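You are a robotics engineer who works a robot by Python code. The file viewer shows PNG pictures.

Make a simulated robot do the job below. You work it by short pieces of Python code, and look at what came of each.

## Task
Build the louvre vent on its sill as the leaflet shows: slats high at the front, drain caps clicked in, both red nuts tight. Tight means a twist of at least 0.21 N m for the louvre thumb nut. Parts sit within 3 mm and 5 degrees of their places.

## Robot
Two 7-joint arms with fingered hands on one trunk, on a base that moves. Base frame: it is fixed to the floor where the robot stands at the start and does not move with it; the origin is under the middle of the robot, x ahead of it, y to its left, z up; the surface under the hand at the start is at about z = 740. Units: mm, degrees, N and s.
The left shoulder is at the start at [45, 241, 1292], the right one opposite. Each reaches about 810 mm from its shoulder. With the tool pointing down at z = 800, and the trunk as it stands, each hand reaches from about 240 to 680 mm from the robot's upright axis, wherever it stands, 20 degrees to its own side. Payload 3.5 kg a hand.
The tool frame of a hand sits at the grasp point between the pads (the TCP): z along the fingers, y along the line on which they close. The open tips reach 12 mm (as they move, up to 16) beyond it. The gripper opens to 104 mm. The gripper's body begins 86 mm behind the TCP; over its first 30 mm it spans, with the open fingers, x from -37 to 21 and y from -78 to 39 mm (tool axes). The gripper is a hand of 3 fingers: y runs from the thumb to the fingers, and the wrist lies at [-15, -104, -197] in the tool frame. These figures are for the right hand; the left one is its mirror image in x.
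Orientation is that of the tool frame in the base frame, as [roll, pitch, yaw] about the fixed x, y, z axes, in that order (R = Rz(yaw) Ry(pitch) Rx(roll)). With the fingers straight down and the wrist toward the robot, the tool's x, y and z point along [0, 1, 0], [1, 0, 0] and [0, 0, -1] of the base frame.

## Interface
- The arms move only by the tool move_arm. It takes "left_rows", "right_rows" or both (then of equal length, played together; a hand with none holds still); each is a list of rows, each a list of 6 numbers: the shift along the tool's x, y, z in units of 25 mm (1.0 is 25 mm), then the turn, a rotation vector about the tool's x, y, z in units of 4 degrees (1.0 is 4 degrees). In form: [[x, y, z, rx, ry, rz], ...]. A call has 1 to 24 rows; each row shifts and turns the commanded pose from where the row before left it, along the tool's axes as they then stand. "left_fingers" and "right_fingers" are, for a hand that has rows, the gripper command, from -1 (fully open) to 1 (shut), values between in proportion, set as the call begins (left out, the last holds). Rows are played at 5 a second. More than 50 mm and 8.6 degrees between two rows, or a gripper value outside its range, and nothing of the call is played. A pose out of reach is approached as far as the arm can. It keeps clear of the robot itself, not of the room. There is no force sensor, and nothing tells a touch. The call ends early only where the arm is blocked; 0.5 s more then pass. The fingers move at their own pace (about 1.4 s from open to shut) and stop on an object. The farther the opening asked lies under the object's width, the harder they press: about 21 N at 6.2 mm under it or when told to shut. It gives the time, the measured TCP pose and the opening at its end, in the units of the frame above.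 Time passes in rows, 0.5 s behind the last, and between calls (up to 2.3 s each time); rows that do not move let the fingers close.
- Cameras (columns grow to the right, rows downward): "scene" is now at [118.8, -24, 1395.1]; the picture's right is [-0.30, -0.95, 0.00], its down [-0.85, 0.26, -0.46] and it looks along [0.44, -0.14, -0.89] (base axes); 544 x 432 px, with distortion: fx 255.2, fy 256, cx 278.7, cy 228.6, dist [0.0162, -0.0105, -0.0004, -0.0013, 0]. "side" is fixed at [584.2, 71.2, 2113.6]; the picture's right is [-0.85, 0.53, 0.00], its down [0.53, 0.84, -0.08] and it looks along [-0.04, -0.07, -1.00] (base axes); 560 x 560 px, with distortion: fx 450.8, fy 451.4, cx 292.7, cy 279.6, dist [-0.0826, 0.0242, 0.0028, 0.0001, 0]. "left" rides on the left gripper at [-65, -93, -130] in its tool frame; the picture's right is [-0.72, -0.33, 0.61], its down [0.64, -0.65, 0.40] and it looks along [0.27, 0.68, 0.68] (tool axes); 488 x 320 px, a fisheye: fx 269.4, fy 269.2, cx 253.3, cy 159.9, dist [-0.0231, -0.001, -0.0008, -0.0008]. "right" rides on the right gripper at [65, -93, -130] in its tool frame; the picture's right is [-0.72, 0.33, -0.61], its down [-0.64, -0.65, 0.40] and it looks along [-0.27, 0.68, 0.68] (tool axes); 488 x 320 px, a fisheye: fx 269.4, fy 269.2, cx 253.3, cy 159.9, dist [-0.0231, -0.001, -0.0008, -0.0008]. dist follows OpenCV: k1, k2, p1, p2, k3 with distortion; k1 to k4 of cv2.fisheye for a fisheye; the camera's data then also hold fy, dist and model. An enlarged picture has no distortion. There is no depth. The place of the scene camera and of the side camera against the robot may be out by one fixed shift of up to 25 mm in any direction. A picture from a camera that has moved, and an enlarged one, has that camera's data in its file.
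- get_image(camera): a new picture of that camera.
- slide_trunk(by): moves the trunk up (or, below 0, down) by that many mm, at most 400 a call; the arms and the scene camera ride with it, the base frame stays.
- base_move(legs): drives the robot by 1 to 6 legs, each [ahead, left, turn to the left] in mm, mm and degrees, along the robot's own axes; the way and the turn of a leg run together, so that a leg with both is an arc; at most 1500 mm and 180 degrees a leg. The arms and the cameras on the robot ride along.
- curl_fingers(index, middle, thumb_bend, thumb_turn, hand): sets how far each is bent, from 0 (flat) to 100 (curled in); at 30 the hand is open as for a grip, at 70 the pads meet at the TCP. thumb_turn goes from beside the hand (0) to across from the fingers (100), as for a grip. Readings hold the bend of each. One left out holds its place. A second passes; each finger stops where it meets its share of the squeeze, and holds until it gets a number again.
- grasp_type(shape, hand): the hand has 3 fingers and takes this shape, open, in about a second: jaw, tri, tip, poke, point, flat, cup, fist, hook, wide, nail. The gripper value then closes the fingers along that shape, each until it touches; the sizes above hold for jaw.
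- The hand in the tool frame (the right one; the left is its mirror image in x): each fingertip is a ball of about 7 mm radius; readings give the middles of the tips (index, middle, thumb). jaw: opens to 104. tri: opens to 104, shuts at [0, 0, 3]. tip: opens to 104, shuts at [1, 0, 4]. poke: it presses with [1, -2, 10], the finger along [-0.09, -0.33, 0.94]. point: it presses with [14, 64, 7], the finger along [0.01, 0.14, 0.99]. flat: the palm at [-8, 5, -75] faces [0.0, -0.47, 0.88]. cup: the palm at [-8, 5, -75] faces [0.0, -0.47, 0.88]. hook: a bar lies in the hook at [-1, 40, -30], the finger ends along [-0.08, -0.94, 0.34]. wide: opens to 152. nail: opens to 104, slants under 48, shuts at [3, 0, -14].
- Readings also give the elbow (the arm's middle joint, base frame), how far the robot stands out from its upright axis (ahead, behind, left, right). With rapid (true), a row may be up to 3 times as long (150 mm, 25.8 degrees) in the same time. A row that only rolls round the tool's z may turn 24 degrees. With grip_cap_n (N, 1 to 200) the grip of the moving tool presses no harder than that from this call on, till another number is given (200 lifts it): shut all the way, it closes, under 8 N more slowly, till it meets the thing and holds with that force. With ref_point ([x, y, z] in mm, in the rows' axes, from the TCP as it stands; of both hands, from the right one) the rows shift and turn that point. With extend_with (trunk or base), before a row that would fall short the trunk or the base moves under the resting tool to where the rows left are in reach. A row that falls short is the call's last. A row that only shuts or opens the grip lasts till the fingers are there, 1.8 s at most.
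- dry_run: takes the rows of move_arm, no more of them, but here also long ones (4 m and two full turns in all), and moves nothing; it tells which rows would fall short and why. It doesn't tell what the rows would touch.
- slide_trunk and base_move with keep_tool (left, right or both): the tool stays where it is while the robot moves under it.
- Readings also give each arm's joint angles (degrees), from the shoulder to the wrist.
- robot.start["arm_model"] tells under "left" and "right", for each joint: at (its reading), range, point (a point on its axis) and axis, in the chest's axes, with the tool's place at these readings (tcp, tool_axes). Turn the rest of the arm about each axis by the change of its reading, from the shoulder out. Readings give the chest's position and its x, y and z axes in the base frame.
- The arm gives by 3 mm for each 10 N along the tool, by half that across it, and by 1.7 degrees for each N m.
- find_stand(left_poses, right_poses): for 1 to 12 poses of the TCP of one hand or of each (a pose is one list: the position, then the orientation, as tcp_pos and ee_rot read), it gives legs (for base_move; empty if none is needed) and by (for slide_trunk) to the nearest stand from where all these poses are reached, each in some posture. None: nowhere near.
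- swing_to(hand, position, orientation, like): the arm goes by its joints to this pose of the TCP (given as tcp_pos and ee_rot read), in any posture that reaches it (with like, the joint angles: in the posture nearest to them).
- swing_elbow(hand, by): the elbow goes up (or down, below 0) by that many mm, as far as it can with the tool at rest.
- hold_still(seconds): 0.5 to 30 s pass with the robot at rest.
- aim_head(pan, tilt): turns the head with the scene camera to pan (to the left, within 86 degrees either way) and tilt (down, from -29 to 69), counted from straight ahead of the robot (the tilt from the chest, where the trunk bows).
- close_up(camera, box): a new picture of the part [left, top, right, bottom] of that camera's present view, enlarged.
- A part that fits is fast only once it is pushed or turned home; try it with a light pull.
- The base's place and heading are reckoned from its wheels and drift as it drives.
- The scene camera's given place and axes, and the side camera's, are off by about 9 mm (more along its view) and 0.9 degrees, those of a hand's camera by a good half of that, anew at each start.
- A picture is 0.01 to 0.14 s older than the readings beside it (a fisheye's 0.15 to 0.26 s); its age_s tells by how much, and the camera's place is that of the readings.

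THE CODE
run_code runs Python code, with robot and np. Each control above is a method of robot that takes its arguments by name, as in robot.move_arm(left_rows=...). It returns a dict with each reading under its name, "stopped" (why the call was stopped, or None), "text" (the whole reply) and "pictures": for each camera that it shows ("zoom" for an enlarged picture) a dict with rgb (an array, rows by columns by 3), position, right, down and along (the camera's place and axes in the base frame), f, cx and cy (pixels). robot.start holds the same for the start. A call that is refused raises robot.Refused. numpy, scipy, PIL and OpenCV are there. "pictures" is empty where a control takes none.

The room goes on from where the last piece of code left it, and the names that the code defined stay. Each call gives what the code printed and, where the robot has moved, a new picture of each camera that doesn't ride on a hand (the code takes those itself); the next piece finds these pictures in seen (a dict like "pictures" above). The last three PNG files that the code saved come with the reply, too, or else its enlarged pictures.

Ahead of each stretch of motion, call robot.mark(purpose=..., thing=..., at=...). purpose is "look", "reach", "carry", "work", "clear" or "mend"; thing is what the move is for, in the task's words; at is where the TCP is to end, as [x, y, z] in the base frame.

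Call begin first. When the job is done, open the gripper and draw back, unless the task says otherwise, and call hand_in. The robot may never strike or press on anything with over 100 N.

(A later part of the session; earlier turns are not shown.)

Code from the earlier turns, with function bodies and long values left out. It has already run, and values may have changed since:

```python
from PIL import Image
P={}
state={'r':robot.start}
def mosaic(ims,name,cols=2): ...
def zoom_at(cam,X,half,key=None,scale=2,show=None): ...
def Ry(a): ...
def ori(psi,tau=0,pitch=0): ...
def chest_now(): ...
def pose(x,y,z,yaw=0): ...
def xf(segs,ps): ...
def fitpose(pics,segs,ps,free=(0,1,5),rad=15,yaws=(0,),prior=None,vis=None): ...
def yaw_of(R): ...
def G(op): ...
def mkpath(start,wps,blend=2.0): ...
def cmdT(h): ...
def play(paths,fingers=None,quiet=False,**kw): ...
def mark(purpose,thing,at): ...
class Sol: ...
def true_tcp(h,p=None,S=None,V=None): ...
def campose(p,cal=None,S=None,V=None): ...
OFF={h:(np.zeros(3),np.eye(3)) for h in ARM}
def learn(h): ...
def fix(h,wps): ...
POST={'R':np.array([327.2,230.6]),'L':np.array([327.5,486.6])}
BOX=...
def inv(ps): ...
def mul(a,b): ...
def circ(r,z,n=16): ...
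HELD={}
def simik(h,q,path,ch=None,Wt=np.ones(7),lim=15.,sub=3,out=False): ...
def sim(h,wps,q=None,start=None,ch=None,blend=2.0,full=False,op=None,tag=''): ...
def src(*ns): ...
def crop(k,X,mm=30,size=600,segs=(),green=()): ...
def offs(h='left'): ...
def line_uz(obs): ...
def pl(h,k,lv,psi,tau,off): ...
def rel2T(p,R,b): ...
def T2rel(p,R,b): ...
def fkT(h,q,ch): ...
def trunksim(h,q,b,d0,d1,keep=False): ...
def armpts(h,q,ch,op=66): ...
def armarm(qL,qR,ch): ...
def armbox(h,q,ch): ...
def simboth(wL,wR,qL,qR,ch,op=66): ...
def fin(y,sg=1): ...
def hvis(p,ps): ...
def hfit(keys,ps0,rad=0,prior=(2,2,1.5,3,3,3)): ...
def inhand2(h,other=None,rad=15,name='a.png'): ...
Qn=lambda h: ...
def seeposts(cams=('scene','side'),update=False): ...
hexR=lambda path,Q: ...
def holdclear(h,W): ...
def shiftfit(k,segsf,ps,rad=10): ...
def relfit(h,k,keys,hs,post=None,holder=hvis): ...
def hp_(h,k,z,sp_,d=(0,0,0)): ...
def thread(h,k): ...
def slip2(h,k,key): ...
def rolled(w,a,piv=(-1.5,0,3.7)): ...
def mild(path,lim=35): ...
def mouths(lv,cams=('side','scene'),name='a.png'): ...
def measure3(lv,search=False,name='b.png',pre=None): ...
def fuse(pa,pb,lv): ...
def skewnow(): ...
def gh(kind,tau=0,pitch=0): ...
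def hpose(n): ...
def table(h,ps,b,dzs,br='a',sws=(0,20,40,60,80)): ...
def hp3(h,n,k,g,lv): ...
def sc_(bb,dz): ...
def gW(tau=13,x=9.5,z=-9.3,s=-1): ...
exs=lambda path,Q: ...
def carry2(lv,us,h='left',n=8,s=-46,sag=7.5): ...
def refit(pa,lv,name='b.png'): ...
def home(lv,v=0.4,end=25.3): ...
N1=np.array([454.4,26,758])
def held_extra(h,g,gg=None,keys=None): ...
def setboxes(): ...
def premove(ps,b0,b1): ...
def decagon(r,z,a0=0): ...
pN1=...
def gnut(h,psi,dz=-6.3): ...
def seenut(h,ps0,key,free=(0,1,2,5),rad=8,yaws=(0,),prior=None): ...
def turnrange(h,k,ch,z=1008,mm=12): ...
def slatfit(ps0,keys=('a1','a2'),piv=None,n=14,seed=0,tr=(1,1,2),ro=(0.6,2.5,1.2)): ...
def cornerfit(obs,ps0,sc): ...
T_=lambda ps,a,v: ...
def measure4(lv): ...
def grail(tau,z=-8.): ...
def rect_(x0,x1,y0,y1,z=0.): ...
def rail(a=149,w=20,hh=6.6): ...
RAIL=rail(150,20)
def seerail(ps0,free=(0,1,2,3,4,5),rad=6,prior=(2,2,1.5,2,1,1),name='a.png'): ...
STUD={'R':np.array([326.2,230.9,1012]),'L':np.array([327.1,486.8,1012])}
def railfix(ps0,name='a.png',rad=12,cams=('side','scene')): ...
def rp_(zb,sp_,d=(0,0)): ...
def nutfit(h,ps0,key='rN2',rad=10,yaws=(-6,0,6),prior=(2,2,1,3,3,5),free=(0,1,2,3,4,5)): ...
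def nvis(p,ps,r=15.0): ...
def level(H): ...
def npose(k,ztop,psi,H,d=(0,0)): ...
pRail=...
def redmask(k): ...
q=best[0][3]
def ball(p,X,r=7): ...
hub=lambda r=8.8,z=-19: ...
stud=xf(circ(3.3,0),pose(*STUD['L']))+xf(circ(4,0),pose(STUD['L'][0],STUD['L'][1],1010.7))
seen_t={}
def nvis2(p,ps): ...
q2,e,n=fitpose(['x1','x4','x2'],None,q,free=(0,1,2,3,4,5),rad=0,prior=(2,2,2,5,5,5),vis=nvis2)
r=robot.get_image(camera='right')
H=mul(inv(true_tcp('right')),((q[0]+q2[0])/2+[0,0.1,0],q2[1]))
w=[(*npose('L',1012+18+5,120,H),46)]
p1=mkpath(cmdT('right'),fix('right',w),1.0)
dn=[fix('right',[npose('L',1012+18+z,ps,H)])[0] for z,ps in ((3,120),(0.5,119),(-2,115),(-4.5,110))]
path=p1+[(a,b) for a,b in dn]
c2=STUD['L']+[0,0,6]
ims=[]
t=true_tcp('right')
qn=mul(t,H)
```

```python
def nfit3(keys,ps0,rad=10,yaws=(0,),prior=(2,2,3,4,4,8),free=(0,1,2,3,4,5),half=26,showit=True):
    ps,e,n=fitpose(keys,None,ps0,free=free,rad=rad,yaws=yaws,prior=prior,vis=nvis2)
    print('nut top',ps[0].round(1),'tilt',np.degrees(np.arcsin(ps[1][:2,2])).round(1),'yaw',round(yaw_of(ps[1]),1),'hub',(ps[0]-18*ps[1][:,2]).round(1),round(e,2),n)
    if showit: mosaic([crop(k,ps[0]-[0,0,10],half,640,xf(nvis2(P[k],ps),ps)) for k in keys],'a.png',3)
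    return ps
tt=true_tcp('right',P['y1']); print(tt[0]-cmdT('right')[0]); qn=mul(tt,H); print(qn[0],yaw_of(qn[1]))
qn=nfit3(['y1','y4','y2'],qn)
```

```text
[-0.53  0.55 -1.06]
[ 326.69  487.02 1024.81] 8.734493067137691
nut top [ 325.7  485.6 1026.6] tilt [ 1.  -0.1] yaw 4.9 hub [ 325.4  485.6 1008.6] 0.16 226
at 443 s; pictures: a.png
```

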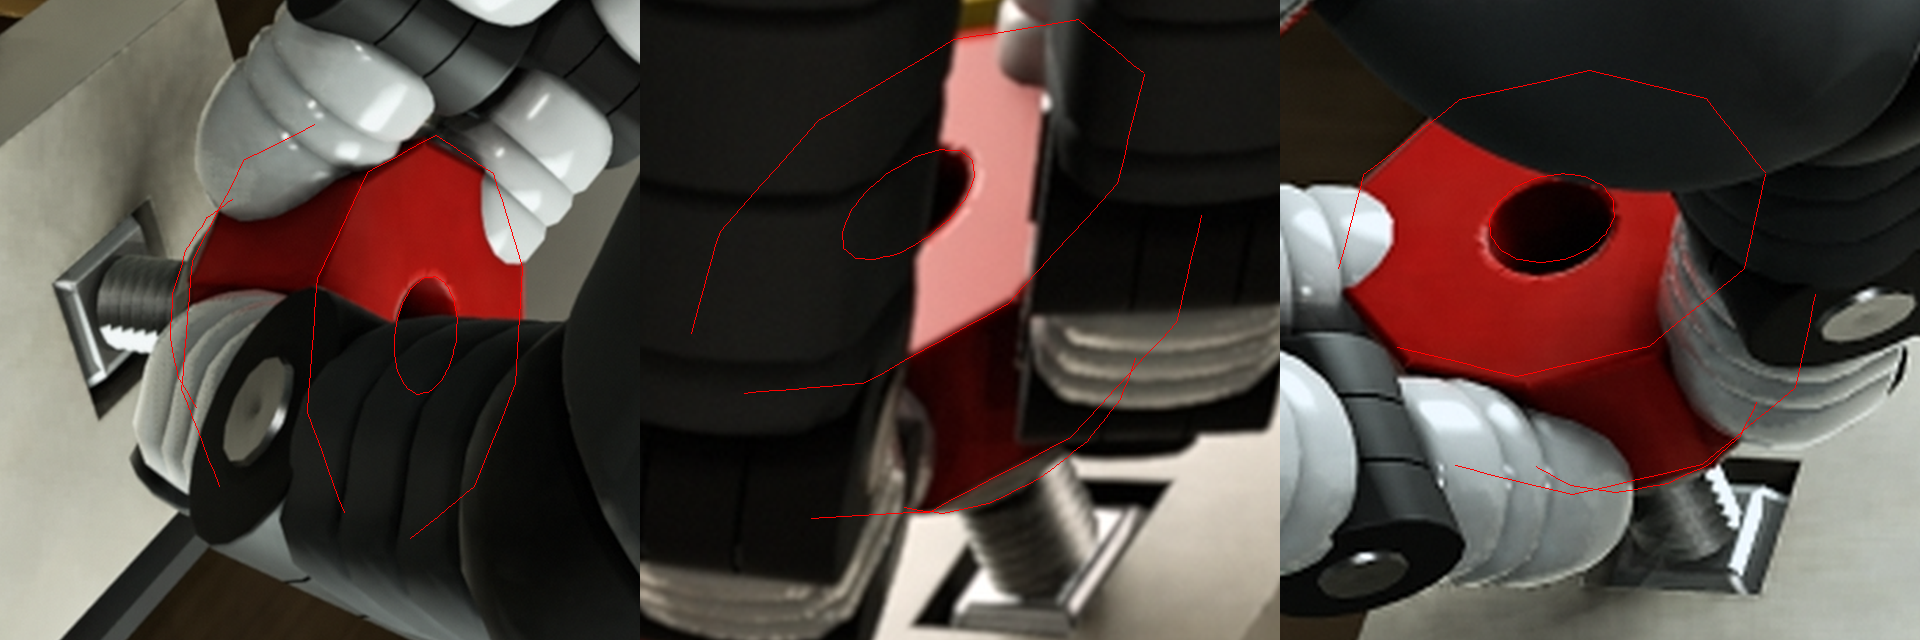

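```python
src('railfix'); print(pRail, POST)
S0=STUD['L']
def studlines(p,S0,z0=994,z1=1010.5,r=4):
    c=campose(p)[0]; d=c[:2]-S0[:2]; d/=np.linalg.norm(d); n=np.r_[-d[1],d[0],0]
    return [(np.r_[S0[:2],z0]+s*r*n,np.r_[S0[:2],z1]+s*r*n) for s in (1,-1)]
ims=[]
for k in ['x1','x4','x2','y1','y4','y2']:
    ims.append(crop(k,np.r_[S0[:2],1000],16,600,xf(RAIL,pRail),studlines(P[k],S0)+xf(circ(4,0),pose(S0[0],S0[1],994))))
mosaic(ims,'a.png',3)
```

```text
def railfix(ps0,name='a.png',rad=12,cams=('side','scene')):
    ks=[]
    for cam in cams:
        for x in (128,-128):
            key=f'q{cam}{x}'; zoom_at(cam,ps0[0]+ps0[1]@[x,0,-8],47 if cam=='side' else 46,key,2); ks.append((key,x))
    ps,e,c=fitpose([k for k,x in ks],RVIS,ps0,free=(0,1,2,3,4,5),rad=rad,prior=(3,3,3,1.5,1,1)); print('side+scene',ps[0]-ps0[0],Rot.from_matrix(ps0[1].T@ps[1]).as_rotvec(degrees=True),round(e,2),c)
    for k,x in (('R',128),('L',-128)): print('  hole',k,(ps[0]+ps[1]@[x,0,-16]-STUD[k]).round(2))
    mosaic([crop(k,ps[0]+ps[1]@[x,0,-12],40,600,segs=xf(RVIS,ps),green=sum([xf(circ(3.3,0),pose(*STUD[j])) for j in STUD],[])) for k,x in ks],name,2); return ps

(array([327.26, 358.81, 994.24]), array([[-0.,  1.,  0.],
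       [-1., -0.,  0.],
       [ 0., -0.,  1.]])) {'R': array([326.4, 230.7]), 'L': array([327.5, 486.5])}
at 443 s; pictures: a.png
```

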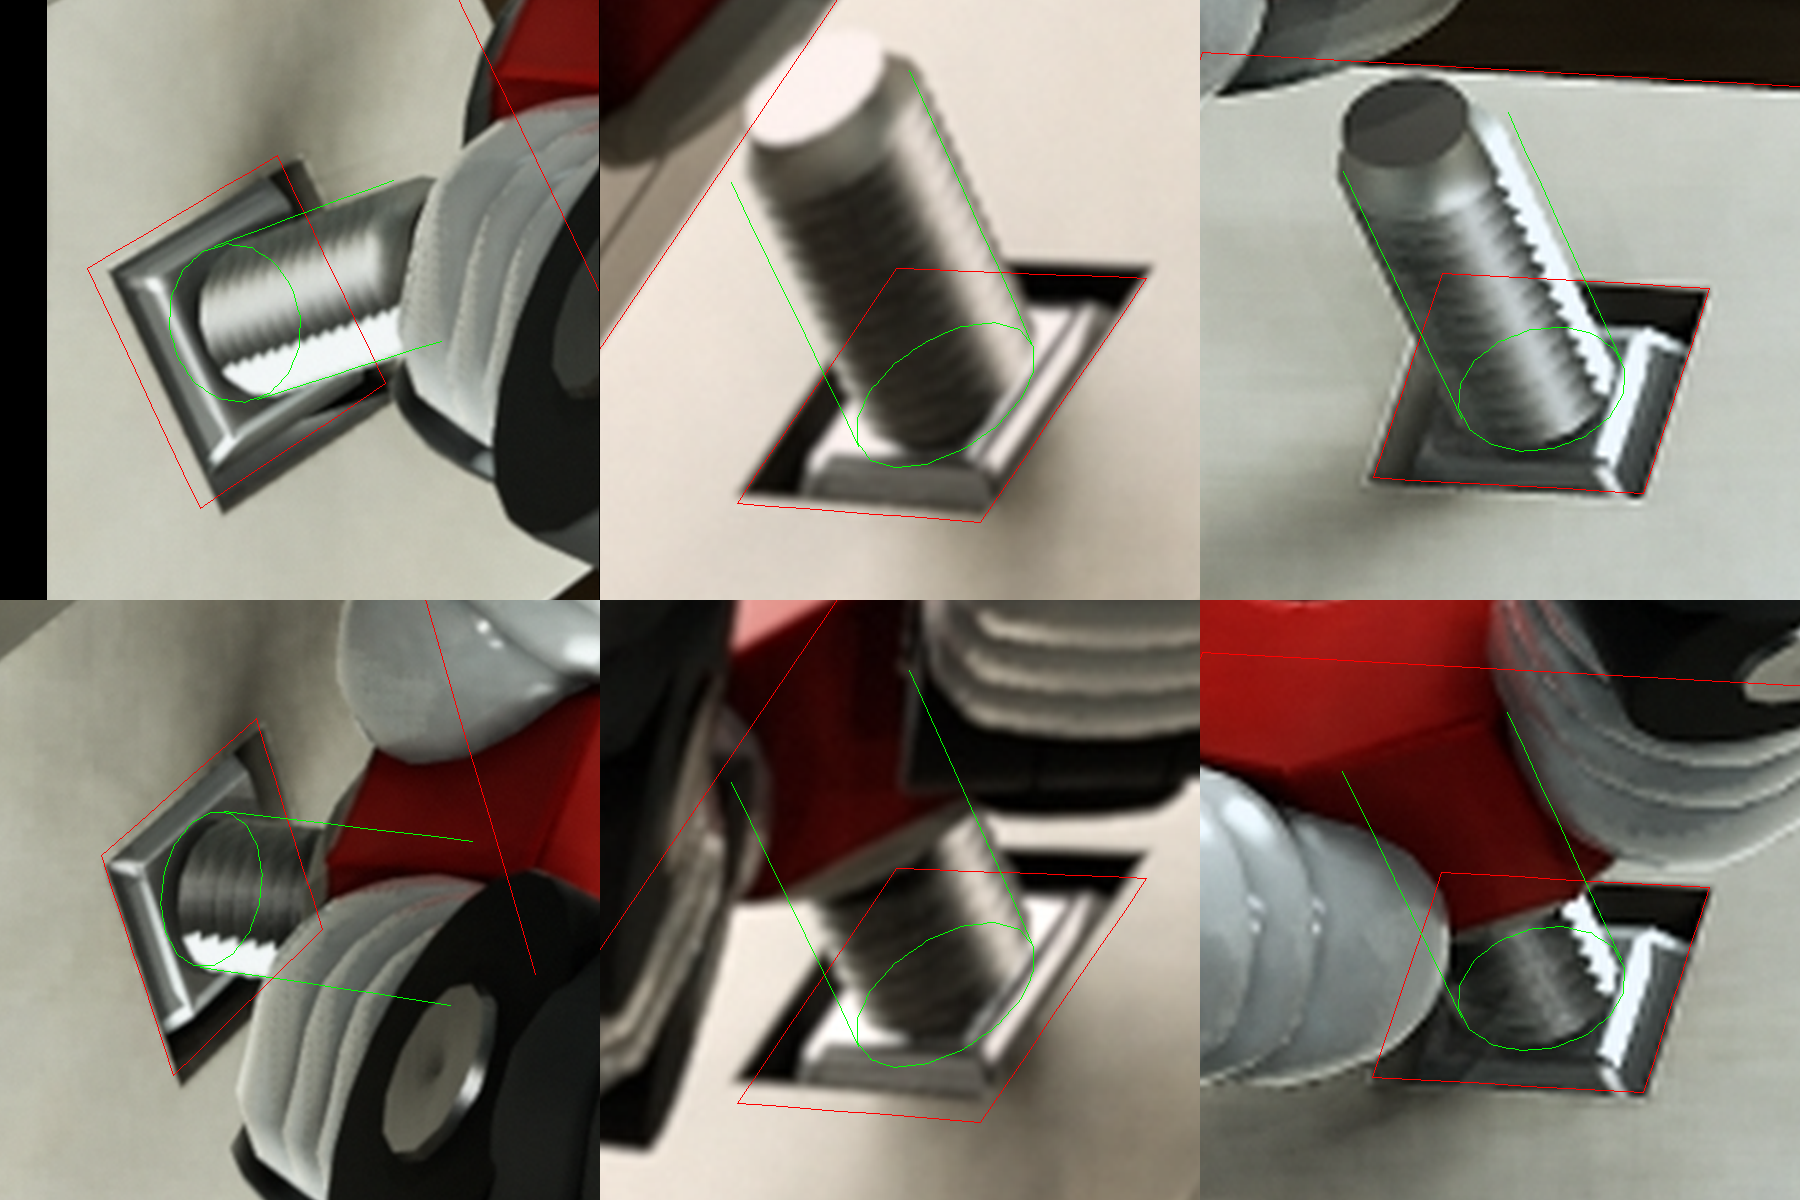

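```python
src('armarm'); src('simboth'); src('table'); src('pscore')
tt=true_tcp('right',P['y1']); H=mul(inv(tt),(qn[0]+[0.3,0.3,-0.3],qn[1])); HELD['right']=H; print(H[0])
c,Rc=cmdT('right'); OFF['right']=(c-tt[0],Rc@tt[1].T)
wps=[npose('L',1026.0-0.012*(110-ps),ps,H) for ps in np.arange(102,45,-8)]
qq=sim('right',wps,full=True)
```

```text
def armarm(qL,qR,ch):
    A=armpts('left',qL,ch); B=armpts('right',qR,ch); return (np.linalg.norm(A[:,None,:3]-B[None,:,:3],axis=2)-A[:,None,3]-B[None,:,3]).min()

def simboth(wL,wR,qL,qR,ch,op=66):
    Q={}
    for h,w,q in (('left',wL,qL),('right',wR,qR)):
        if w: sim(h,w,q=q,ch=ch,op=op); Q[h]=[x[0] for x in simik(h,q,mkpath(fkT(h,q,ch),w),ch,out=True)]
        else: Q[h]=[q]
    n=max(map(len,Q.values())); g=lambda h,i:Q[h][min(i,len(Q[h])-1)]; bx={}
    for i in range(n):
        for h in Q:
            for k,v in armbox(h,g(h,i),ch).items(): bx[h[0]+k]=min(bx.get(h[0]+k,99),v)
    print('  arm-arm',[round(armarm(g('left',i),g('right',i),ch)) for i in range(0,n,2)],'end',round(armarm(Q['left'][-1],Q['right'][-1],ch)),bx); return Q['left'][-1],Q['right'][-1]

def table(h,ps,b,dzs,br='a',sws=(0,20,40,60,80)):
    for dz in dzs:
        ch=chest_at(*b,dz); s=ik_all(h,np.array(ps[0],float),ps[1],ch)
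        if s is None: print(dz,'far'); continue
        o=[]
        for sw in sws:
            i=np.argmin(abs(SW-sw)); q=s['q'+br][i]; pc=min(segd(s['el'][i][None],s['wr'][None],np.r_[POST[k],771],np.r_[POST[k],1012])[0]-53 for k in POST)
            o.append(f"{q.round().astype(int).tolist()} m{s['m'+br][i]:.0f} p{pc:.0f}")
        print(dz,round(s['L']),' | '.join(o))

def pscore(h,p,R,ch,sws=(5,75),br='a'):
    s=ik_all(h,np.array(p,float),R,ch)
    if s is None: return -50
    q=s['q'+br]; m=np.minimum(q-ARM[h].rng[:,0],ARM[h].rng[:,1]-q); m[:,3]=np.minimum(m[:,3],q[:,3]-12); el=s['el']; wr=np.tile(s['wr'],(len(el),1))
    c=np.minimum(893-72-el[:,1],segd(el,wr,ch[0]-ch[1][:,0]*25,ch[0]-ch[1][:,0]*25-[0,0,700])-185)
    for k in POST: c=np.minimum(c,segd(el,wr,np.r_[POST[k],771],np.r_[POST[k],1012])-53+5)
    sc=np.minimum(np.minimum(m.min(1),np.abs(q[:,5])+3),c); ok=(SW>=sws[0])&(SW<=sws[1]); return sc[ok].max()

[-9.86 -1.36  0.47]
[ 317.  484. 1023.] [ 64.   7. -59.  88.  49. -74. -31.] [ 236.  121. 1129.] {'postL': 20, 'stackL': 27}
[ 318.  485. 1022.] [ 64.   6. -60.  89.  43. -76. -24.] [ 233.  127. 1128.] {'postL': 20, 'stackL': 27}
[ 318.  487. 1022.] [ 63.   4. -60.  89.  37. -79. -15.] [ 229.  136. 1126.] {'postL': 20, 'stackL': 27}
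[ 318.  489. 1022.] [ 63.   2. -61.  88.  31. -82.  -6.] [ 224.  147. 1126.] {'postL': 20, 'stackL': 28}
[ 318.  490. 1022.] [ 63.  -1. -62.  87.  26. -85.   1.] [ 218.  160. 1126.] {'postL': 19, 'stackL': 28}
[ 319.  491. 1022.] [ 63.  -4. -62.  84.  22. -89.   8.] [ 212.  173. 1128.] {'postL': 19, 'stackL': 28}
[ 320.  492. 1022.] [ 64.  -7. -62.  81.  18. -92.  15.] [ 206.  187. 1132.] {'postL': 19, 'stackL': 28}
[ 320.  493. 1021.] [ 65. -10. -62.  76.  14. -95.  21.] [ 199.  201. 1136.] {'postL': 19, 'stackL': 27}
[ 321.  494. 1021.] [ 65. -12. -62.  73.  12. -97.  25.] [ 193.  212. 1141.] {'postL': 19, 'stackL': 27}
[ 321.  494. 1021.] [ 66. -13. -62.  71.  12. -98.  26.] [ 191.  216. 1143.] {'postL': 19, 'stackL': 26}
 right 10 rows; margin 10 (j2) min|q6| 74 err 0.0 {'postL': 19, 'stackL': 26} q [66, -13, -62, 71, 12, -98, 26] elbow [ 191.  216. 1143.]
at 443 s; pictures: none, as the robot has not moved
```

```python
wps=fix('right',[npose('L',1026.1-0.014*(110-ps),ps,H) for ps in np.arange(102,53,-8)])
mark('work','red nut',wps[-1][0])
play({'right':[(w[0],w[1]) for w in wps]+[wps[-1][:2]]})
def look3(tag,c2,cams=('right','left','scene')):
    ks=[]
    for cam in cams:
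        k=tag+cam[:2]; zoom_at(cam,c2,{'scene':24,'side':24}.get(cam,42),k,2); ks.append(k)
    return ks
ks=look3('z',STUD['L']+[0,0,6]); tt=true_tcp('right',P[ks[0]]); pred=mul(tt,H); print('pred',pred[0],yaw_of(pred[1]),tt[0]-cmdT('right')[0],state['r']['right_fingertips'])
qn2=nfit3(ks,pred)
```

```text
right t=444.3 tcp [ 320.54  492.77 1022.1 ] off cmd [-0.41  0.24 -0.39] [-0.04 -0.02  0.15] open 9.8 q [72, -7, -72, 77, 25, -93, 29] elbow [ 220.  193. 1163.] chest z 1271.2
pred [ 327.24  486.91 1027.27] -51.69327058232957 [-0.37  0.67  0.89] [[5.1, 5.8, 3.2], [-12.0, 13.6, 5.6], [-0.3, -13.8, 3.4]]
nut top [ 327.7  485.8 1026. ] tilt [-2.6 -3.3] yaw -49.4 hub [ 328.5  486.8 1008. ] 0.16 208
at 444 s; pictures: scene, side, a.png
```

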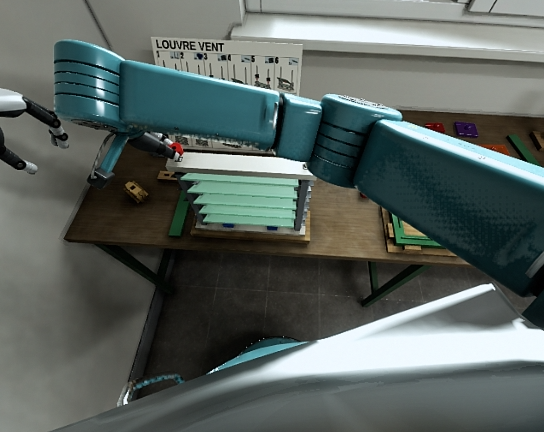

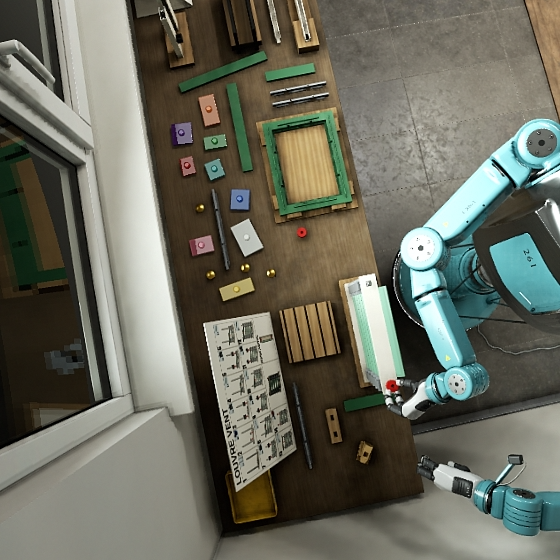

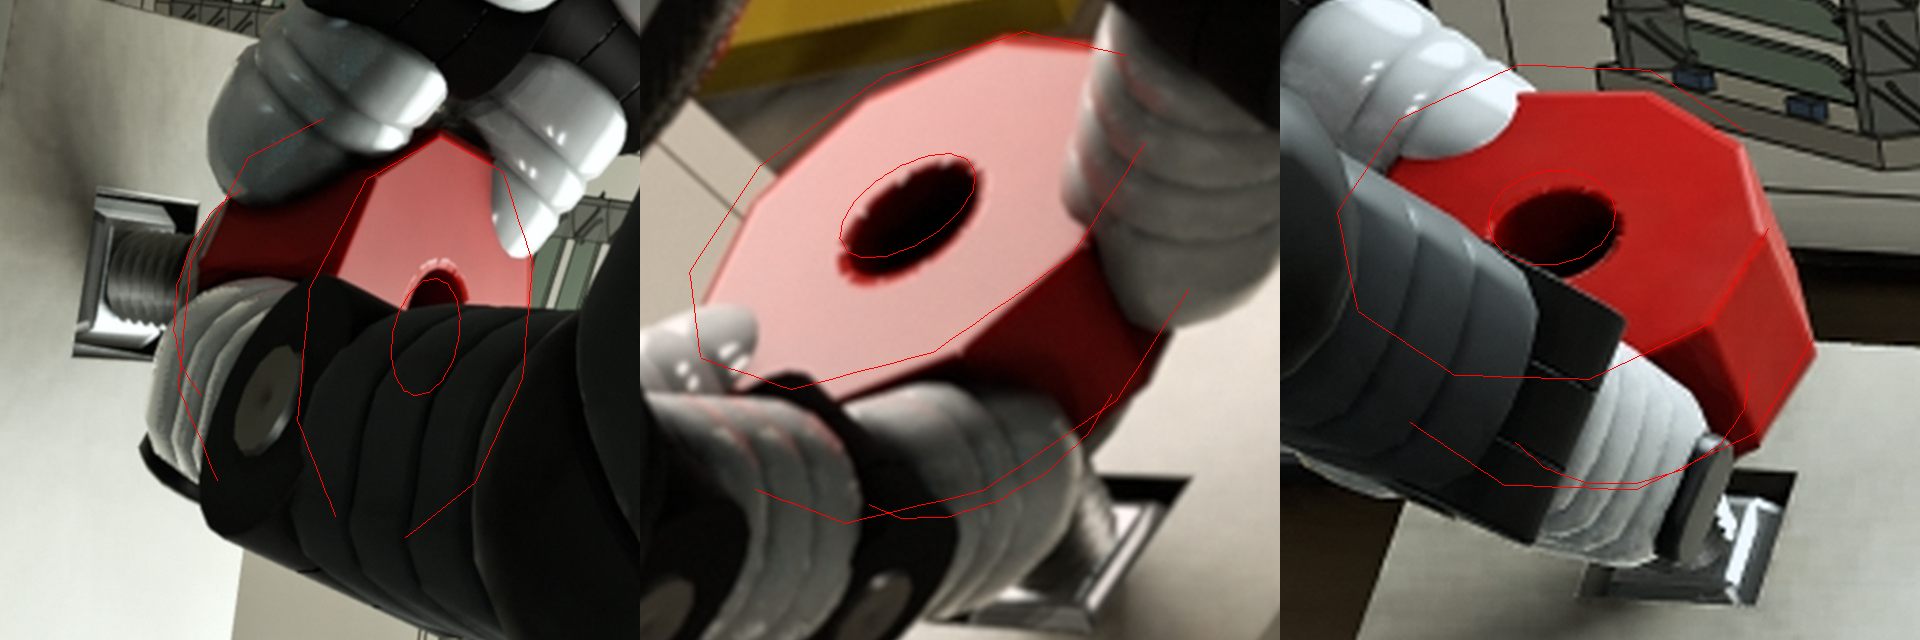

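```python
for keys in (['zle','zsc'],['zri','zle','zsc']):
    qn2=nfit3(keys,pose(327,486,1025,-50),rad=14,yaws=(-8,-4,0,4,8),prior=(3,3,3,5,5,10))
    qn2=nfit3(keys,qn2,rad=0,prior=(3,3,3,5,5,10))
zoom_at('side',STUD['L']+[0,0,10],24,'zsi',2)
mosaic([crop(k,qn2[0]-[0,0,10],26,640,xf(nvis2(P[k],qn2),qn2)) for k in ['zri','zle','zsc','zsi']],'a.png',2)
```

```text
nut top [ 327.2  485.7 1025.2] tilt [ 1.1 -0.3] yaw -46.5 hub [ 326.8  485.8 1007.2] 0.2 207
nut top [ 327.1  485.6 1025.2] tilt [ 0.9 -0.6] yaw -46.7 hub [ 326.9  485.8 1007.2] 0.18 202
nut top [ 326.8  485.3 1026. ] tilt [-0.1 -2.4] yaw -48.0 hub [ 326.9  486.1 1008. ] 0.17 217
nut top [ 326.8  485.3 1025.7] tilt [ 1.8 -2.3] yaw -49.3 hub [ 326.2  486.1 1007.8] 0.16 260
at 444 s; pictures: a.png
```

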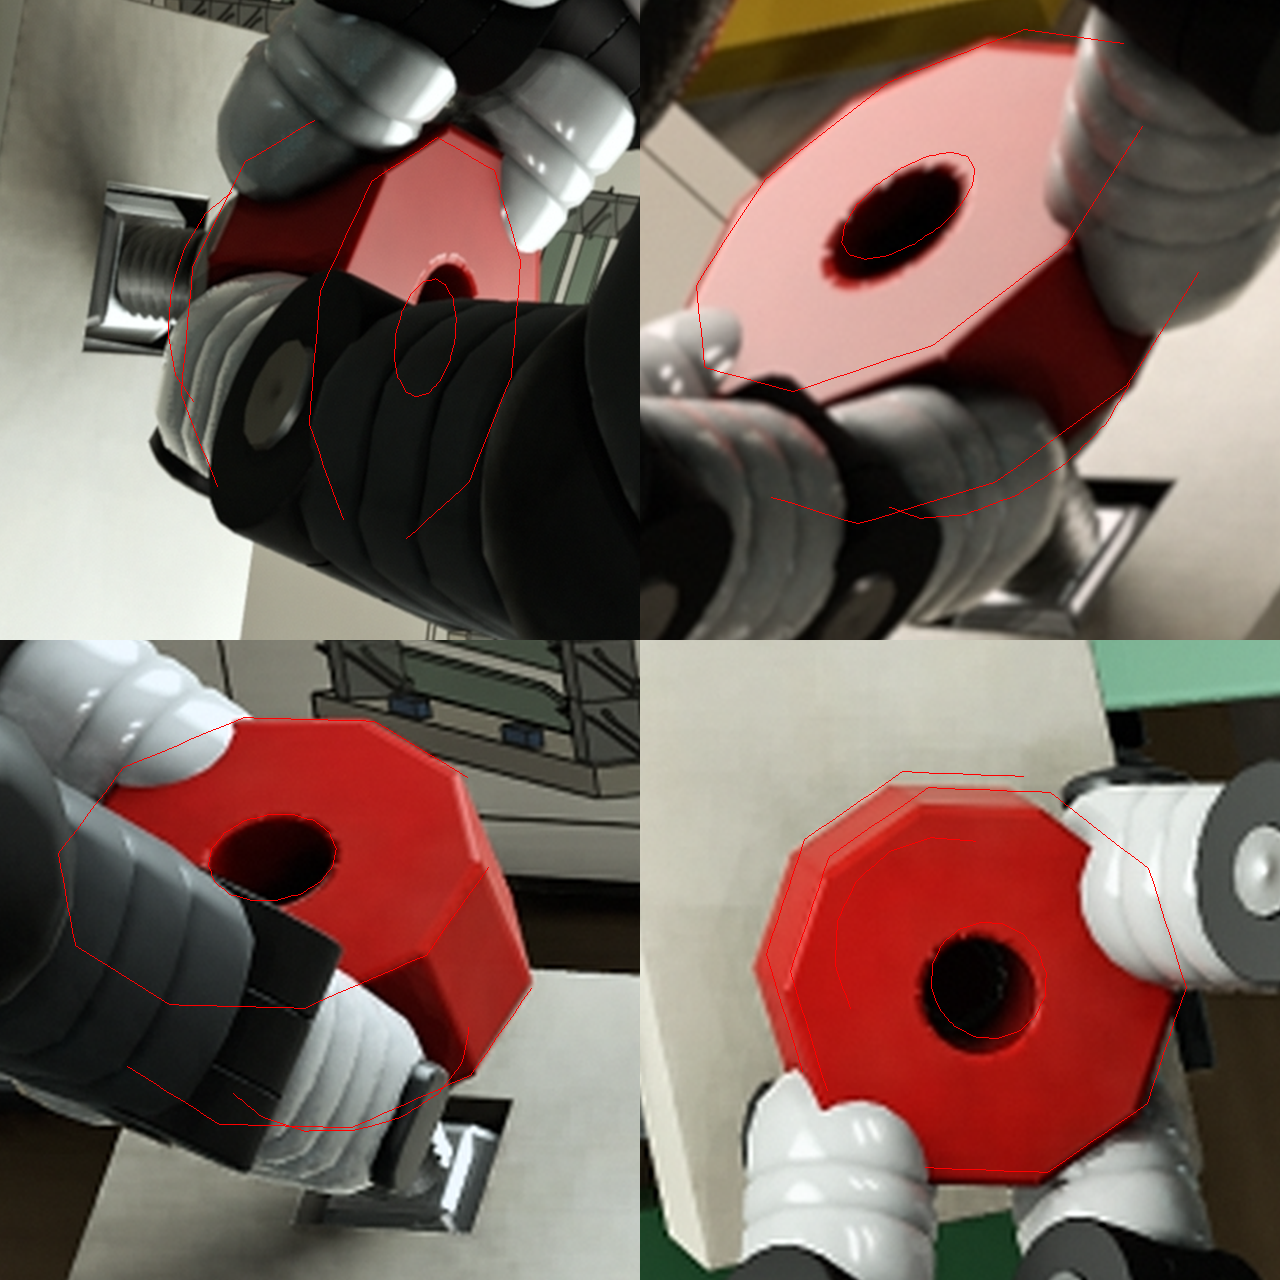

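```python
ch=chest_now(); print(N1,pN1, state['skip'])
def ng(h,c,psi,dz=-6.3,up=0):
    d,R=gnut(h,psi,dz); return np.array(c,float)+d+[0,0,up],R
cL=np.array([327.1,486.5,1025.3])
qL=np.array(state['r']['left_joint angles']); qR=np.array(state['r']['right_joint angles'])
q0=sim('left',[ng('left',cL,43,up=30),ng('left',cL,43)],op=46)
print('ccw'); _=sim('left',[ng('left',cL,p) for p in range(43,110,12)],q=q0,full=True,op=30)
print('cw'); _=sim('left',[ng('left',cL,p) for p in range(43,-150,-12)],q=q0,full=True,op=30)
```

```text
[454.4  26.  758. ] (array([454.75,  26.41, 758.41]), array([[ 1.  ,  0.05,  0.  ],
       [-0.05,  1.  ,  0.  ],
       [ 0.  ,  0.  ,  1.  ]])) ['louvre', 'rail']
 left 11 rows; margin 12 (j6) min|q6| 62 err 0.0 {'postL': 14} q [76, 15, -77, 94, 35, -103, 91] elbow [  63.  637. 1183.]
ccw
[ 329.  485. 1023.] [  77.   14.  -77.   94.   35. -104.   92.] [  65.  634. 1183.] {'postL': 6}
[ 329.  486. 1023.] [  77.   12.  -77.   91.   35. -106.   97.] [  70.  625. 1184.] {'postL': 6}
[ 329.  486. 1023.] [  78.   10.  -78.   88.   36. -110.  103.] [  77.  614. 1188.] {'postL': 7}
[ 329.  486. 1023.] [  80.    8.  -80.   84.   40. -112.  110.] [  84.  604. 1197.] {'postL': 7}
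[ 329.  486. 1023.] [  83.    6.  -83.   79.   45. -113.  117.] [  91.  594. 1211.] {'postL': 8}
[ 329.  487. 1023.] [  86.    3.  -87.   74.   51. -113.  124.] [  98.  583. 1223.] {'postL': 8}
[ 329.  487. 1023.] [  88.    1.  -90.   69.   56. -114.  131.] [ 103.  570. 1234.] {'postL': 8}
[ 329.  487. 1023.] [  90.   -2.  -92.   63.   62. -114.  136.] [ 107.  557. 1242.] {'postL': 8}
[ 329.  488. 1023.] [  91.   -4.  -94.   58.   65. -114.  139.] [ 110.  547. 1247.] {'postL': 7}
[ 329.  488. 1023.] [  91.   -5.  -95.   57.   67. -114.  140.] [ 111.  543. 1248.] {'postL': 7}
 left 10 rows; margin 1 (j6) min|q6| 104 err 0.0 {'postL': 6} q [91, -5, -95, 57, 67, -114, 140] elbow [ 111.  543. 1248.]
cw
[ 329.  485. 1023.] [  76.   16.  -77.   95.   36. -101.   90.] [  61.  640. 1183.] {'postL': 6}
[ 329.  485. 1023.] [ 77.  18. -77.  97.  36. -98.  85.] [  56.  649. 1184.] {'postL': 6}
[ 329.  485. 1023.] [ 77.  20. -77.  99.  38. -92.  79.] [  48.  661. 1185.] {'postL': 6}
[ 328.  485. 1023.] [ 77.  23. -77. 101.  39. -87.  72.] [  40.  672. 1187.] {'postL': 7}
[ 328.  484. 1023.] [ 77.  25. -77. 101.  42. -81.  64.] [  33.  682. 1188.] {'postL': 8}
[ 328.  484. 1023.] [ 77.  27. -77. 101.  45. -76.  56.] [  26.  690. 1190.] {'postL': 8}
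[ 328.  484. 1023.] [ 77.  29. -77. 101.  50. -71.  47.] [  20.  697. 1192.] {'postL': 8}
[ 327.  484. 1023.] [ 77.  30. -77.  99.  55. -66.  37.] [  16.  702. 1194.] {'postL': 8}
[ 327.  484. 1023.] [ 78.  31. -76.  97.  61. -62.  25.] [  13.  705. 1196.] {'postL': 8}
[ 327.  484. 1023.] [ 78.  31. -76.  95.  68. -60.  13.] [  12.  706. 1198.] {'postL': 7}
[ 326.  484. 1023.] [ 78.  31. -76.  91.  76. -59.   1.] [  14.  705. 1198.] {'postL': 7}
[ 326.  485. 1023.] [ 78.  30. -75.  88.  83. -60. -12.] [  17.  702. 1198.] {'postL': 6}
[ 326.  485. 1023.] [ 78.  29. -73.  83.  89. -62. -25.] [  22.  696. 1197.] {'postL': 6}
[ 325.  485. 1023.] [ 78.  27. -72.  78.  94. -66. -36.] [  29.  689. 1197.] {'postL': 6}
[ 325.  485. 1023.] [ 78.  24. -71.  73.  99. -70. -47.] [  38.  679. 1197.] {'postL': 7}
[ 325.  485. 1023.] [ 79.  21. -71.  67. 102. -75. -58.] [  48.  668. 1199.] {'postL': 7}
[ 325.  486. 1023.] [ 80.  18. -70.  61. 104. -81. -68.] [  58.  654. 1203.] {'postL': 8}
[ 325.  486. 1023.] [ 81.  15. -71.  54. 106. -86. -77.] [  70.  638. 1208.] {'postL': 8}
[ 325.  486. 1023.] [ 82.  10. -71.  46. 107. -92. -87.] [  82.  619. 1214.] {'postL': 8}
[ 325.  487. 1023.] [ 84.   5. -72.  36. 107. -97. -98.] [  94.  594. 1223.] {'postL': 8}
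[ 325.  487. 1023.] [  87.   -2.  -73.   21.  106. -103. -111.] [ 107.  557. 1236.] {'postL': 7}
[ 325.  487. 1023.] [  81.    4.  -56.   42.   92. -114. -105.] [  93.  592. 1215.] {'postL': 6}
[ 325.  488. 1023.] [ 119.  -21.  147.   31. -138. -115. -151.] [ 101.  496. 1364.] {'postL': 6}
[ 325.  488. 1023.] [  88.  -14.  147.    2. -145. -115. -140.] [ 107.  537. 1213.] {'postL': 6}
[ 325.  488. 1023.] [  93.    5.   -8.    2.   30. -110. -115.] [  88.  614. 1288.] {'postL': 6}
[ 325.  488. 1023.] [  93.  -19.  146.    7. -131. -115. -153.] [ 114.  514. 1237.] {'postL': 6}
 left 26 rows; margin 0 (j3) min|q6| 59 err 183.3 {'postL': 6} q [93, -19, 146, 7, -131, -115, -153] elbow [ 114.  514. 1237.]
at 444 s; pictures: none, as the robot has not moved
```

```python
print(BOX); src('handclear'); print('N1 yaw',yaw_of(pN1[1]))
cR=np.array([326.2,230.9,1025.3]); c0,R0=cmdT('right')
state['skip']=[]
for ps in (15,51,87,123):
    w=[(c0-R0[:,2]*25+[0,0,20],R0),(np.array([310,380,1085.]),ori(ps*0.3+40)),(np.array([360,110,1060.]),ori(ps*0.8+12)),ng('right',pN1[0],ps,up=70),ng('right',pN1[0],ps)]
    q1=sim('right',w,op=44,tag=f'pick {ps}')
    w2=[ng('right',pN1[0],ps,up=40),(np.array([370,130,1040.]),ori(ps*0.3+126)),ng('right',cR,180,up=22),ng('right',cR,180)]
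    q2_=sim('right',w2,q=q1,op=28,tag='   carry')
state['skip']=['louvre','rail']
_=sim('right',[ng('right',cR,p) for p in range(180,-50,-12)],q=q2_,full=True,op=30)
```

```text
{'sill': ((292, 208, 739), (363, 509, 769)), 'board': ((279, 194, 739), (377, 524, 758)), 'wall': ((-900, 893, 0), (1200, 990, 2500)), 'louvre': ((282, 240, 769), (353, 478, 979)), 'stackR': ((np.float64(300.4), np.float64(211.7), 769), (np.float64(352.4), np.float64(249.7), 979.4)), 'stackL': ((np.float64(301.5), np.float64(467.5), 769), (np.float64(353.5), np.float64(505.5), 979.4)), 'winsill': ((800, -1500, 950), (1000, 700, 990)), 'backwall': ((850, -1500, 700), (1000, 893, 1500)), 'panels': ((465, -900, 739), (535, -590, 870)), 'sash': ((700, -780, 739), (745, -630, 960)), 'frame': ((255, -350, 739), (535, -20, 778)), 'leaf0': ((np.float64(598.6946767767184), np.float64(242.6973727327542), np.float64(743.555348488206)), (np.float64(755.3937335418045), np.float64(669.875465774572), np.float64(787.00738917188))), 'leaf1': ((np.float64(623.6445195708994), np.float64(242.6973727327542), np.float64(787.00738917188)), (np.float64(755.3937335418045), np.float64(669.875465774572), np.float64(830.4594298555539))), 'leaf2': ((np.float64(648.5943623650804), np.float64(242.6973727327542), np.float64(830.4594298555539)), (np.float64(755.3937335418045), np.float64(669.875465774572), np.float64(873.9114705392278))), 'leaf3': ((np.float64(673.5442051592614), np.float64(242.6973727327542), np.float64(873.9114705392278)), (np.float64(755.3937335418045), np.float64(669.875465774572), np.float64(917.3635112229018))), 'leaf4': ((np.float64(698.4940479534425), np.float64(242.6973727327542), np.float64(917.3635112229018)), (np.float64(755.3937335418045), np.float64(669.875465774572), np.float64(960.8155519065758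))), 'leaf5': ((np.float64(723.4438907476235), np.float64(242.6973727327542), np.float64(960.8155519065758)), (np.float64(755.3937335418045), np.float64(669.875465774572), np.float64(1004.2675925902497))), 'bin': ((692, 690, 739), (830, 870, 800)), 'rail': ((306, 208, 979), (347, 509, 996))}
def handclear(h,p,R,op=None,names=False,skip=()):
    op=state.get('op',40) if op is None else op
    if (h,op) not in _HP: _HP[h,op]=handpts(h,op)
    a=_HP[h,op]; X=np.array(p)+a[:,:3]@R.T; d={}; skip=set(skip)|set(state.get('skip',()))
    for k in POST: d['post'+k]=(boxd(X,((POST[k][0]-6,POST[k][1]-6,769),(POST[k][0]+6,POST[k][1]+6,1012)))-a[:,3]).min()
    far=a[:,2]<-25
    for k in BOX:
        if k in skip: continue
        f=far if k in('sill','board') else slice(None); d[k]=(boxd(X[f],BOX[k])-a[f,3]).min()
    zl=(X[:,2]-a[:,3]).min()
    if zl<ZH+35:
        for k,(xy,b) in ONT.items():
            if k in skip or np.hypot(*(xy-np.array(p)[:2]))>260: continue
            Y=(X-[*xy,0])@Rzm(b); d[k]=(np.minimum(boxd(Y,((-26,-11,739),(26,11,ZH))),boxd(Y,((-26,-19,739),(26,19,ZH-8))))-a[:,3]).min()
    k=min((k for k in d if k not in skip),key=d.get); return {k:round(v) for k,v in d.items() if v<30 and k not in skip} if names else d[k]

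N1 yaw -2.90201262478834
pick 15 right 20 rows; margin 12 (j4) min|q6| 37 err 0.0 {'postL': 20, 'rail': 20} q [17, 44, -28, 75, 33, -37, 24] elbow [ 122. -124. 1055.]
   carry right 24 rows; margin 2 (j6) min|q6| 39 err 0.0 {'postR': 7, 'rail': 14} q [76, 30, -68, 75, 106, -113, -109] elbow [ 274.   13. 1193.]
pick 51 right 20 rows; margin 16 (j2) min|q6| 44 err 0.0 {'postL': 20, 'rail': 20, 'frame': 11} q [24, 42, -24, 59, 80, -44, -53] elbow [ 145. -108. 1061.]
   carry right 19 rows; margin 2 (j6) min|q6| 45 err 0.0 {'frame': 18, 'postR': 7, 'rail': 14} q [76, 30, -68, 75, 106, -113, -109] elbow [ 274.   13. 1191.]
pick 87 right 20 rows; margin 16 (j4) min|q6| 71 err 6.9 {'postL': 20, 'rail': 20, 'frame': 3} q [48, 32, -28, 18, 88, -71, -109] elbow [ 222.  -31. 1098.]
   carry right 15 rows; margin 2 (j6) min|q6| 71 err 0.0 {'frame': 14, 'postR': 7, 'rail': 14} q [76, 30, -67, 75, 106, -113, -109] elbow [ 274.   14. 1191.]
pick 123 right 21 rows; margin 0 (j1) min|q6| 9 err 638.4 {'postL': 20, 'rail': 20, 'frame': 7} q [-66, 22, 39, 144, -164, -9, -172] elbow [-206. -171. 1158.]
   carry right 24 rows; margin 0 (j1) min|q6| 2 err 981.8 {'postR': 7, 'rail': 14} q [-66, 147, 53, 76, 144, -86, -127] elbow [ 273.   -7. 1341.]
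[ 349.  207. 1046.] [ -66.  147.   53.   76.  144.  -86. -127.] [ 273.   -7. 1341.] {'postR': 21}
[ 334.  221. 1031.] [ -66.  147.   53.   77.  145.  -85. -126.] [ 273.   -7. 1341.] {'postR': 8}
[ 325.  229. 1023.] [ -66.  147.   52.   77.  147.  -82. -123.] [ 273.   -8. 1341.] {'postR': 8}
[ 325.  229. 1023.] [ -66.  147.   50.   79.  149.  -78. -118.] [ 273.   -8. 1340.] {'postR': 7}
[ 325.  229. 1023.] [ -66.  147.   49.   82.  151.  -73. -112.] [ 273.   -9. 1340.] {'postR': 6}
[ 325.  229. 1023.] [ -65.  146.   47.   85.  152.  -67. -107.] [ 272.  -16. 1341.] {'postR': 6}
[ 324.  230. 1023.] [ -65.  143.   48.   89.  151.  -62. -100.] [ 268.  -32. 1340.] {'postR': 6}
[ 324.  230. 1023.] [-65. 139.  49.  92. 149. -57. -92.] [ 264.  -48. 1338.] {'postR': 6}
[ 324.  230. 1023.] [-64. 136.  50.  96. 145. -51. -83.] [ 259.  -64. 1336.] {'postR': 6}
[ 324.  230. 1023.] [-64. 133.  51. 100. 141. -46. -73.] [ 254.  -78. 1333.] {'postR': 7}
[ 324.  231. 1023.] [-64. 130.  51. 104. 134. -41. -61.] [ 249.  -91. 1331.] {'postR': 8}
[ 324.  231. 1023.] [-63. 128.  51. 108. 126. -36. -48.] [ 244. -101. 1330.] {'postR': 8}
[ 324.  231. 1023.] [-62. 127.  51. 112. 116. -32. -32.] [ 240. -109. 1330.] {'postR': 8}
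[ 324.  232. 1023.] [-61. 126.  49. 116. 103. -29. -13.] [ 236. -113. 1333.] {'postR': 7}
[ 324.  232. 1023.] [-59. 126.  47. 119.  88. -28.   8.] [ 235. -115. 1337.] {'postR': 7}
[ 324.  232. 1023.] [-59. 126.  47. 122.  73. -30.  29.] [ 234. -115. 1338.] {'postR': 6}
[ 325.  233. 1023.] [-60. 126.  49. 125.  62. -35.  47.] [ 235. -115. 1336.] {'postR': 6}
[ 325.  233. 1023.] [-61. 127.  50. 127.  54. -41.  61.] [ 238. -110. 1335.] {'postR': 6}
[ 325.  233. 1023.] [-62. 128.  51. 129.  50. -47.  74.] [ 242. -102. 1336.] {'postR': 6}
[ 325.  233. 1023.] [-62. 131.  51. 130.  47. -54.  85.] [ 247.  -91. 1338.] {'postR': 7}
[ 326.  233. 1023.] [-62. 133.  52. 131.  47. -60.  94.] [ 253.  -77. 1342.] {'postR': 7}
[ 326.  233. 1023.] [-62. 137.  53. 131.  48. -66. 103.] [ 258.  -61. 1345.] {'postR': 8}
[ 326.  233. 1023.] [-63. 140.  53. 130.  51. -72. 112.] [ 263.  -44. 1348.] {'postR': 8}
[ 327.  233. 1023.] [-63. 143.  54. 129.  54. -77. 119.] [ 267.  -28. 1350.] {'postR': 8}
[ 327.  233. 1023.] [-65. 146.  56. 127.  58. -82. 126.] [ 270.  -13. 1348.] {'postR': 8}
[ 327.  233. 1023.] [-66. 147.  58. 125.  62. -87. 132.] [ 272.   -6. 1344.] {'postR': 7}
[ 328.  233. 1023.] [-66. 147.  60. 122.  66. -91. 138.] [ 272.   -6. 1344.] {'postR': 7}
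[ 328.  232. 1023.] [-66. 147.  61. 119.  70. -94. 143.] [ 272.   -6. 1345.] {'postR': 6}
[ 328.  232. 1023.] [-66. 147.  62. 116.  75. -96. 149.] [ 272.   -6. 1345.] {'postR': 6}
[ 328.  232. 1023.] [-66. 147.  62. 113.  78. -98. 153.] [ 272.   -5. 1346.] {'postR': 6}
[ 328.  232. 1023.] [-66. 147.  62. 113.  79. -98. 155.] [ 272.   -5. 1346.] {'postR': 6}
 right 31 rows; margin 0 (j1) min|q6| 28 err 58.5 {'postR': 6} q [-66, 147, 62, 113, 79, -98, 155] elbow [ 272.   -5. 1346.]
at 444 s; pictures: none, as the robot has not moved
```

```python
state['skip']=[]
wR=[(c0-R0[:,2]*22+[0,0,14],R0,20),(np.array([305,400,1085.]),ori(45)@Ry(0)),(np.array([365,120,1050.]),ori(25)),ng('right',pN1[0],15,up=130),ng('right',pN1[0],15,up=40)]
q1=sim('right',wR,op=44)
q1b=sim('right',[ng('right',pN1[0],15)],q=q1,op=44)
w2=[ng('right',pN1[0],15,up=40),(np.array([385,110,1030.]),ori(110)),ng('right',cR,159,up=26),ng('right',cR,159)]
q2_=sim('right',w2,q=q1b,op=28,tag='   carry')
state['skip']=['louvre','rail']
_=sim('right',[ng('right',cR,p) for p in range(159,-62,-18)],q=q2_,full=True,op=30)
pR=mkpath(cmdT('right'),wR); pL=mkpath(cmdT('left'),[(np.array([300,560,1075.]),ori(20)),ng('left',cL,43,up=30)])
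for delay in (2,4,6):
    pl=[cmdT('left')]*delay+pL; pl=pl+[pl[-1]]*(len(pR)-len(pl))
    QL=simik('left',qL,pl,ch,out=True); QR=simik('right',qR,pR,ch,out=True)
    print(delay,len(pL),len(pR),[round(armarm(a[0],b[0],ch)) for a,b in zip(QL,QR)])
```

```text
right 20 rows; margin 14 (j6) min|q6| 43 err 0.0 {'postL': 16, 'rail': 14} q [17, 49, -27, 84, 34, -43, 27] elbow [ 123. -143. 1072.]
 right 3 rows; margin 62 (j4) min|q6| 37 err 0.0 {} q [18, 45, -29, 75, 33, -37, 24] elbow [ 123. -125. 1057.]
   carry right 21 rows; margin 5 (j6) min|q6| 39 err 0.0 {'postR': 5, 'rail': 13} q [66, 32, -52, 81, 101, -109, -90] elbow [ 260.  -10. 1158.]
[ 325.  229. 1023.] [  65.   33.  -51.   82.  101. -109.  -88.] [ 258.  -12. 1156.] {'postR': 6}
[ 325.  229. 1023.] [  63.   34.  -48.   84.   99. -107.  -83.] [ 254.  -18. 1149.] {'postR': 6}
[ 324.  230. 1023.] [  60.   35.  -45.   87.   98. -104.  -76.] [ 248.  -29. 1141.] {'postR': 6}
[ 324.  230. 1023.] [  58.   37.  -43.   91.   97. -100.  -69.] [ 242.  -41. 1136.] {'postR': 6}
[ 324.  230. 1023.] [ 56.  39. -41.  94.  95. -95. -62.] [ 236.  -54. 1133.] {'postR': 6}
[ 324.  230. 1023.] [ 54.  41. -40.  98.  93. -91. -54.] [ 230.  -66. 1130.] {'postR': 6}
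[ 324.  231. 1023.] [ 52.  43. -39. 102.  91. -87. -46.] [ 224.  -77. 1128.] {'postR': 7}
[ 324.  231. 1023.] [ 50.  45. -38. 106.  87. -83. -38.] [ 218.  -88. 1126.] {'postR': 8}
[ 324.  231. 1023.] [ 48.  47. -38. 110.  83. -80. -29.] [ 212.  -96. 1125.] {'postR': 8}
[ 324.  232. 1023.] [ 46.  48. -37. 114.  78. -78. -19.] [ 207. -104. 1124.] {'postR': 8}
[ 324.  232. 1023.] [ 45.  49. -37. 117.  73. -76.  -9.] [ 203. -109. 1123.] {'postR': 7}
[ 324.  232. 1023.] [ 44.  49. -37. 120.  67. -76.   1.] [ 199. -111. 1121.] {'postR': 7}
[ 325.  232. 1023.] [ 43.  49. -37. 123.  60. -77.  11.] [ 197. -111. 1118.] {'postR': 6}
[ 325.  233. 1023.] [ 42.  48. -37. 126.  54. -80.  21.] [ 197. -108. 1113.] {'postR': 6}
[ 325.  233. 1023.] [ 42.  46. -38. 128.  47. -84.  30.] [ 197. -102. 1108.] {'postR': 6}
[ 325.  233. 1023.] [ 42.  44. -39. 130.  42. -89.  38.] [ 198.  -93. 1102.] {'postR': 6}
[ 326.  233. 1023.] [ 42.  42. -40. 131.  36. -95.  46.] [ 200.  -81. 1096.] {'postR': 7}
[ 326.  233. 1023.] [  43.   39.  -41.  131.   31. -100.   53.] [ 202.  -68. 1091.] {'postR': 7}
[ 326.  233. 1023.] [  44.   37.  -43.  131.   27. -106.   60.] [ 205.  -54. 1087.] {'postR': 8}
[ 327.  233. 1023.] [  47.   35.  -47.  130.   24. -111.   68.] [ 213.  -43. 1091.] {'postR': 8}
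[ 327.  233. 1023.] [  55.   37.  -57.  128.   28. -114.   82.] [ 233.  -42. 1119.] {'postR': 8}
[ 327.  233. 1023.] [  66.   38.  -70.  126.   35. -114.   98.] [ 254.  -37. 1159.] {'postR': 8}
[ 327.  233. 1023.] [  76.   37.  -80.  124.   43. -114.  112.] [ 268.  -26. 1192.] {'postR': 7}
[ 328.  233. 1023.] [  83.   35.  -87.  121.   50. -114.  124.] [ 276.  -13. 1218.] {'postR': 7}
[ 328.  232. 1023.] [  88.   33.  -92.  118.   56. -114.  134.] [ 281.    1. 1237.] {'postR': 6}
[ 328.  232. 1023.] [  91.   30.  -96.  115.   63. -115.  142.] [ 284.   15. 1251.] {'postR': 6}
[ 328.  232. 1023.] [  94.   28.  -99.  111.   68. -115.  150.] [ 285.   26. 1261.] {'postR': 6}
[ 328.  232. 1023.] [  95.   27. -100.  108.   72. -115.  155.] [ 285.   34. 1267.] {'postR': 7}
[ 328.  232. 1023.] [  95.   26. -100.  107.   74. -115.  157.] [ 285.   36. 1268.] {'postR': 7}
 right 29 rows; margin 0 (j6) min|q6| 76 err 0.0 {'postR': 6} q [95, 26, -100, 107, 74, -115, 157] elbow [ 285.   36. 1268.]
2 10 20 [80, 79, 84, 99, 104, 106, 111, 116, 122, 131, 148, 174, 198, 217, 241, 270, 299, 326, 346, 353]
4 10 20 [80, 79, 88, 115, 146, 172, 182, 183, 186, 190, 195, 200, 204, 217, 241, 270, 299, 326, 346, 353]
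6 10 20 [80, 79, 88, 115, 151, 189, 228, 259, 259, 260, 262, 264, 258, 248, 249, 270, 299, 326, 346, 353]
at 444 s; pictures: none, as the robot has not moved
```

```python
mark('clear','red nut',wR[0][0])
play({'right':[cmdT('right')]+mkpath(cmdT('right'),[wR[0]],1.0)},{'right':G(44)})
ks=look3('a',STUD['L']+[0,0,6],('left','scene','side'))
qa=nfit3(ks,pose(327,486.3,1025,-47),rad=14,yaws=(-8,-4,0,4,8),prior=(3,3,5,5,5,10))
```

```text
right t=446.5 tcp [ 314.91  497.5  1056.9 ] off cmd [ 0.1  -2.44  0.62] [-0.04 -0.02  0.25] open 42.2 q [80, -7, -75, 76, 34, -94, 32] elbow [ 228.  199. 1202.] chest z 1272.5
nut top [ 328.8  485.2 1028.5] tilt [-0.2 -0.6] yaw -62.0 hub [ 328.9  485.4 1010.5] 0.19 262
at 447 s; pictures: scene, side, a.png
```

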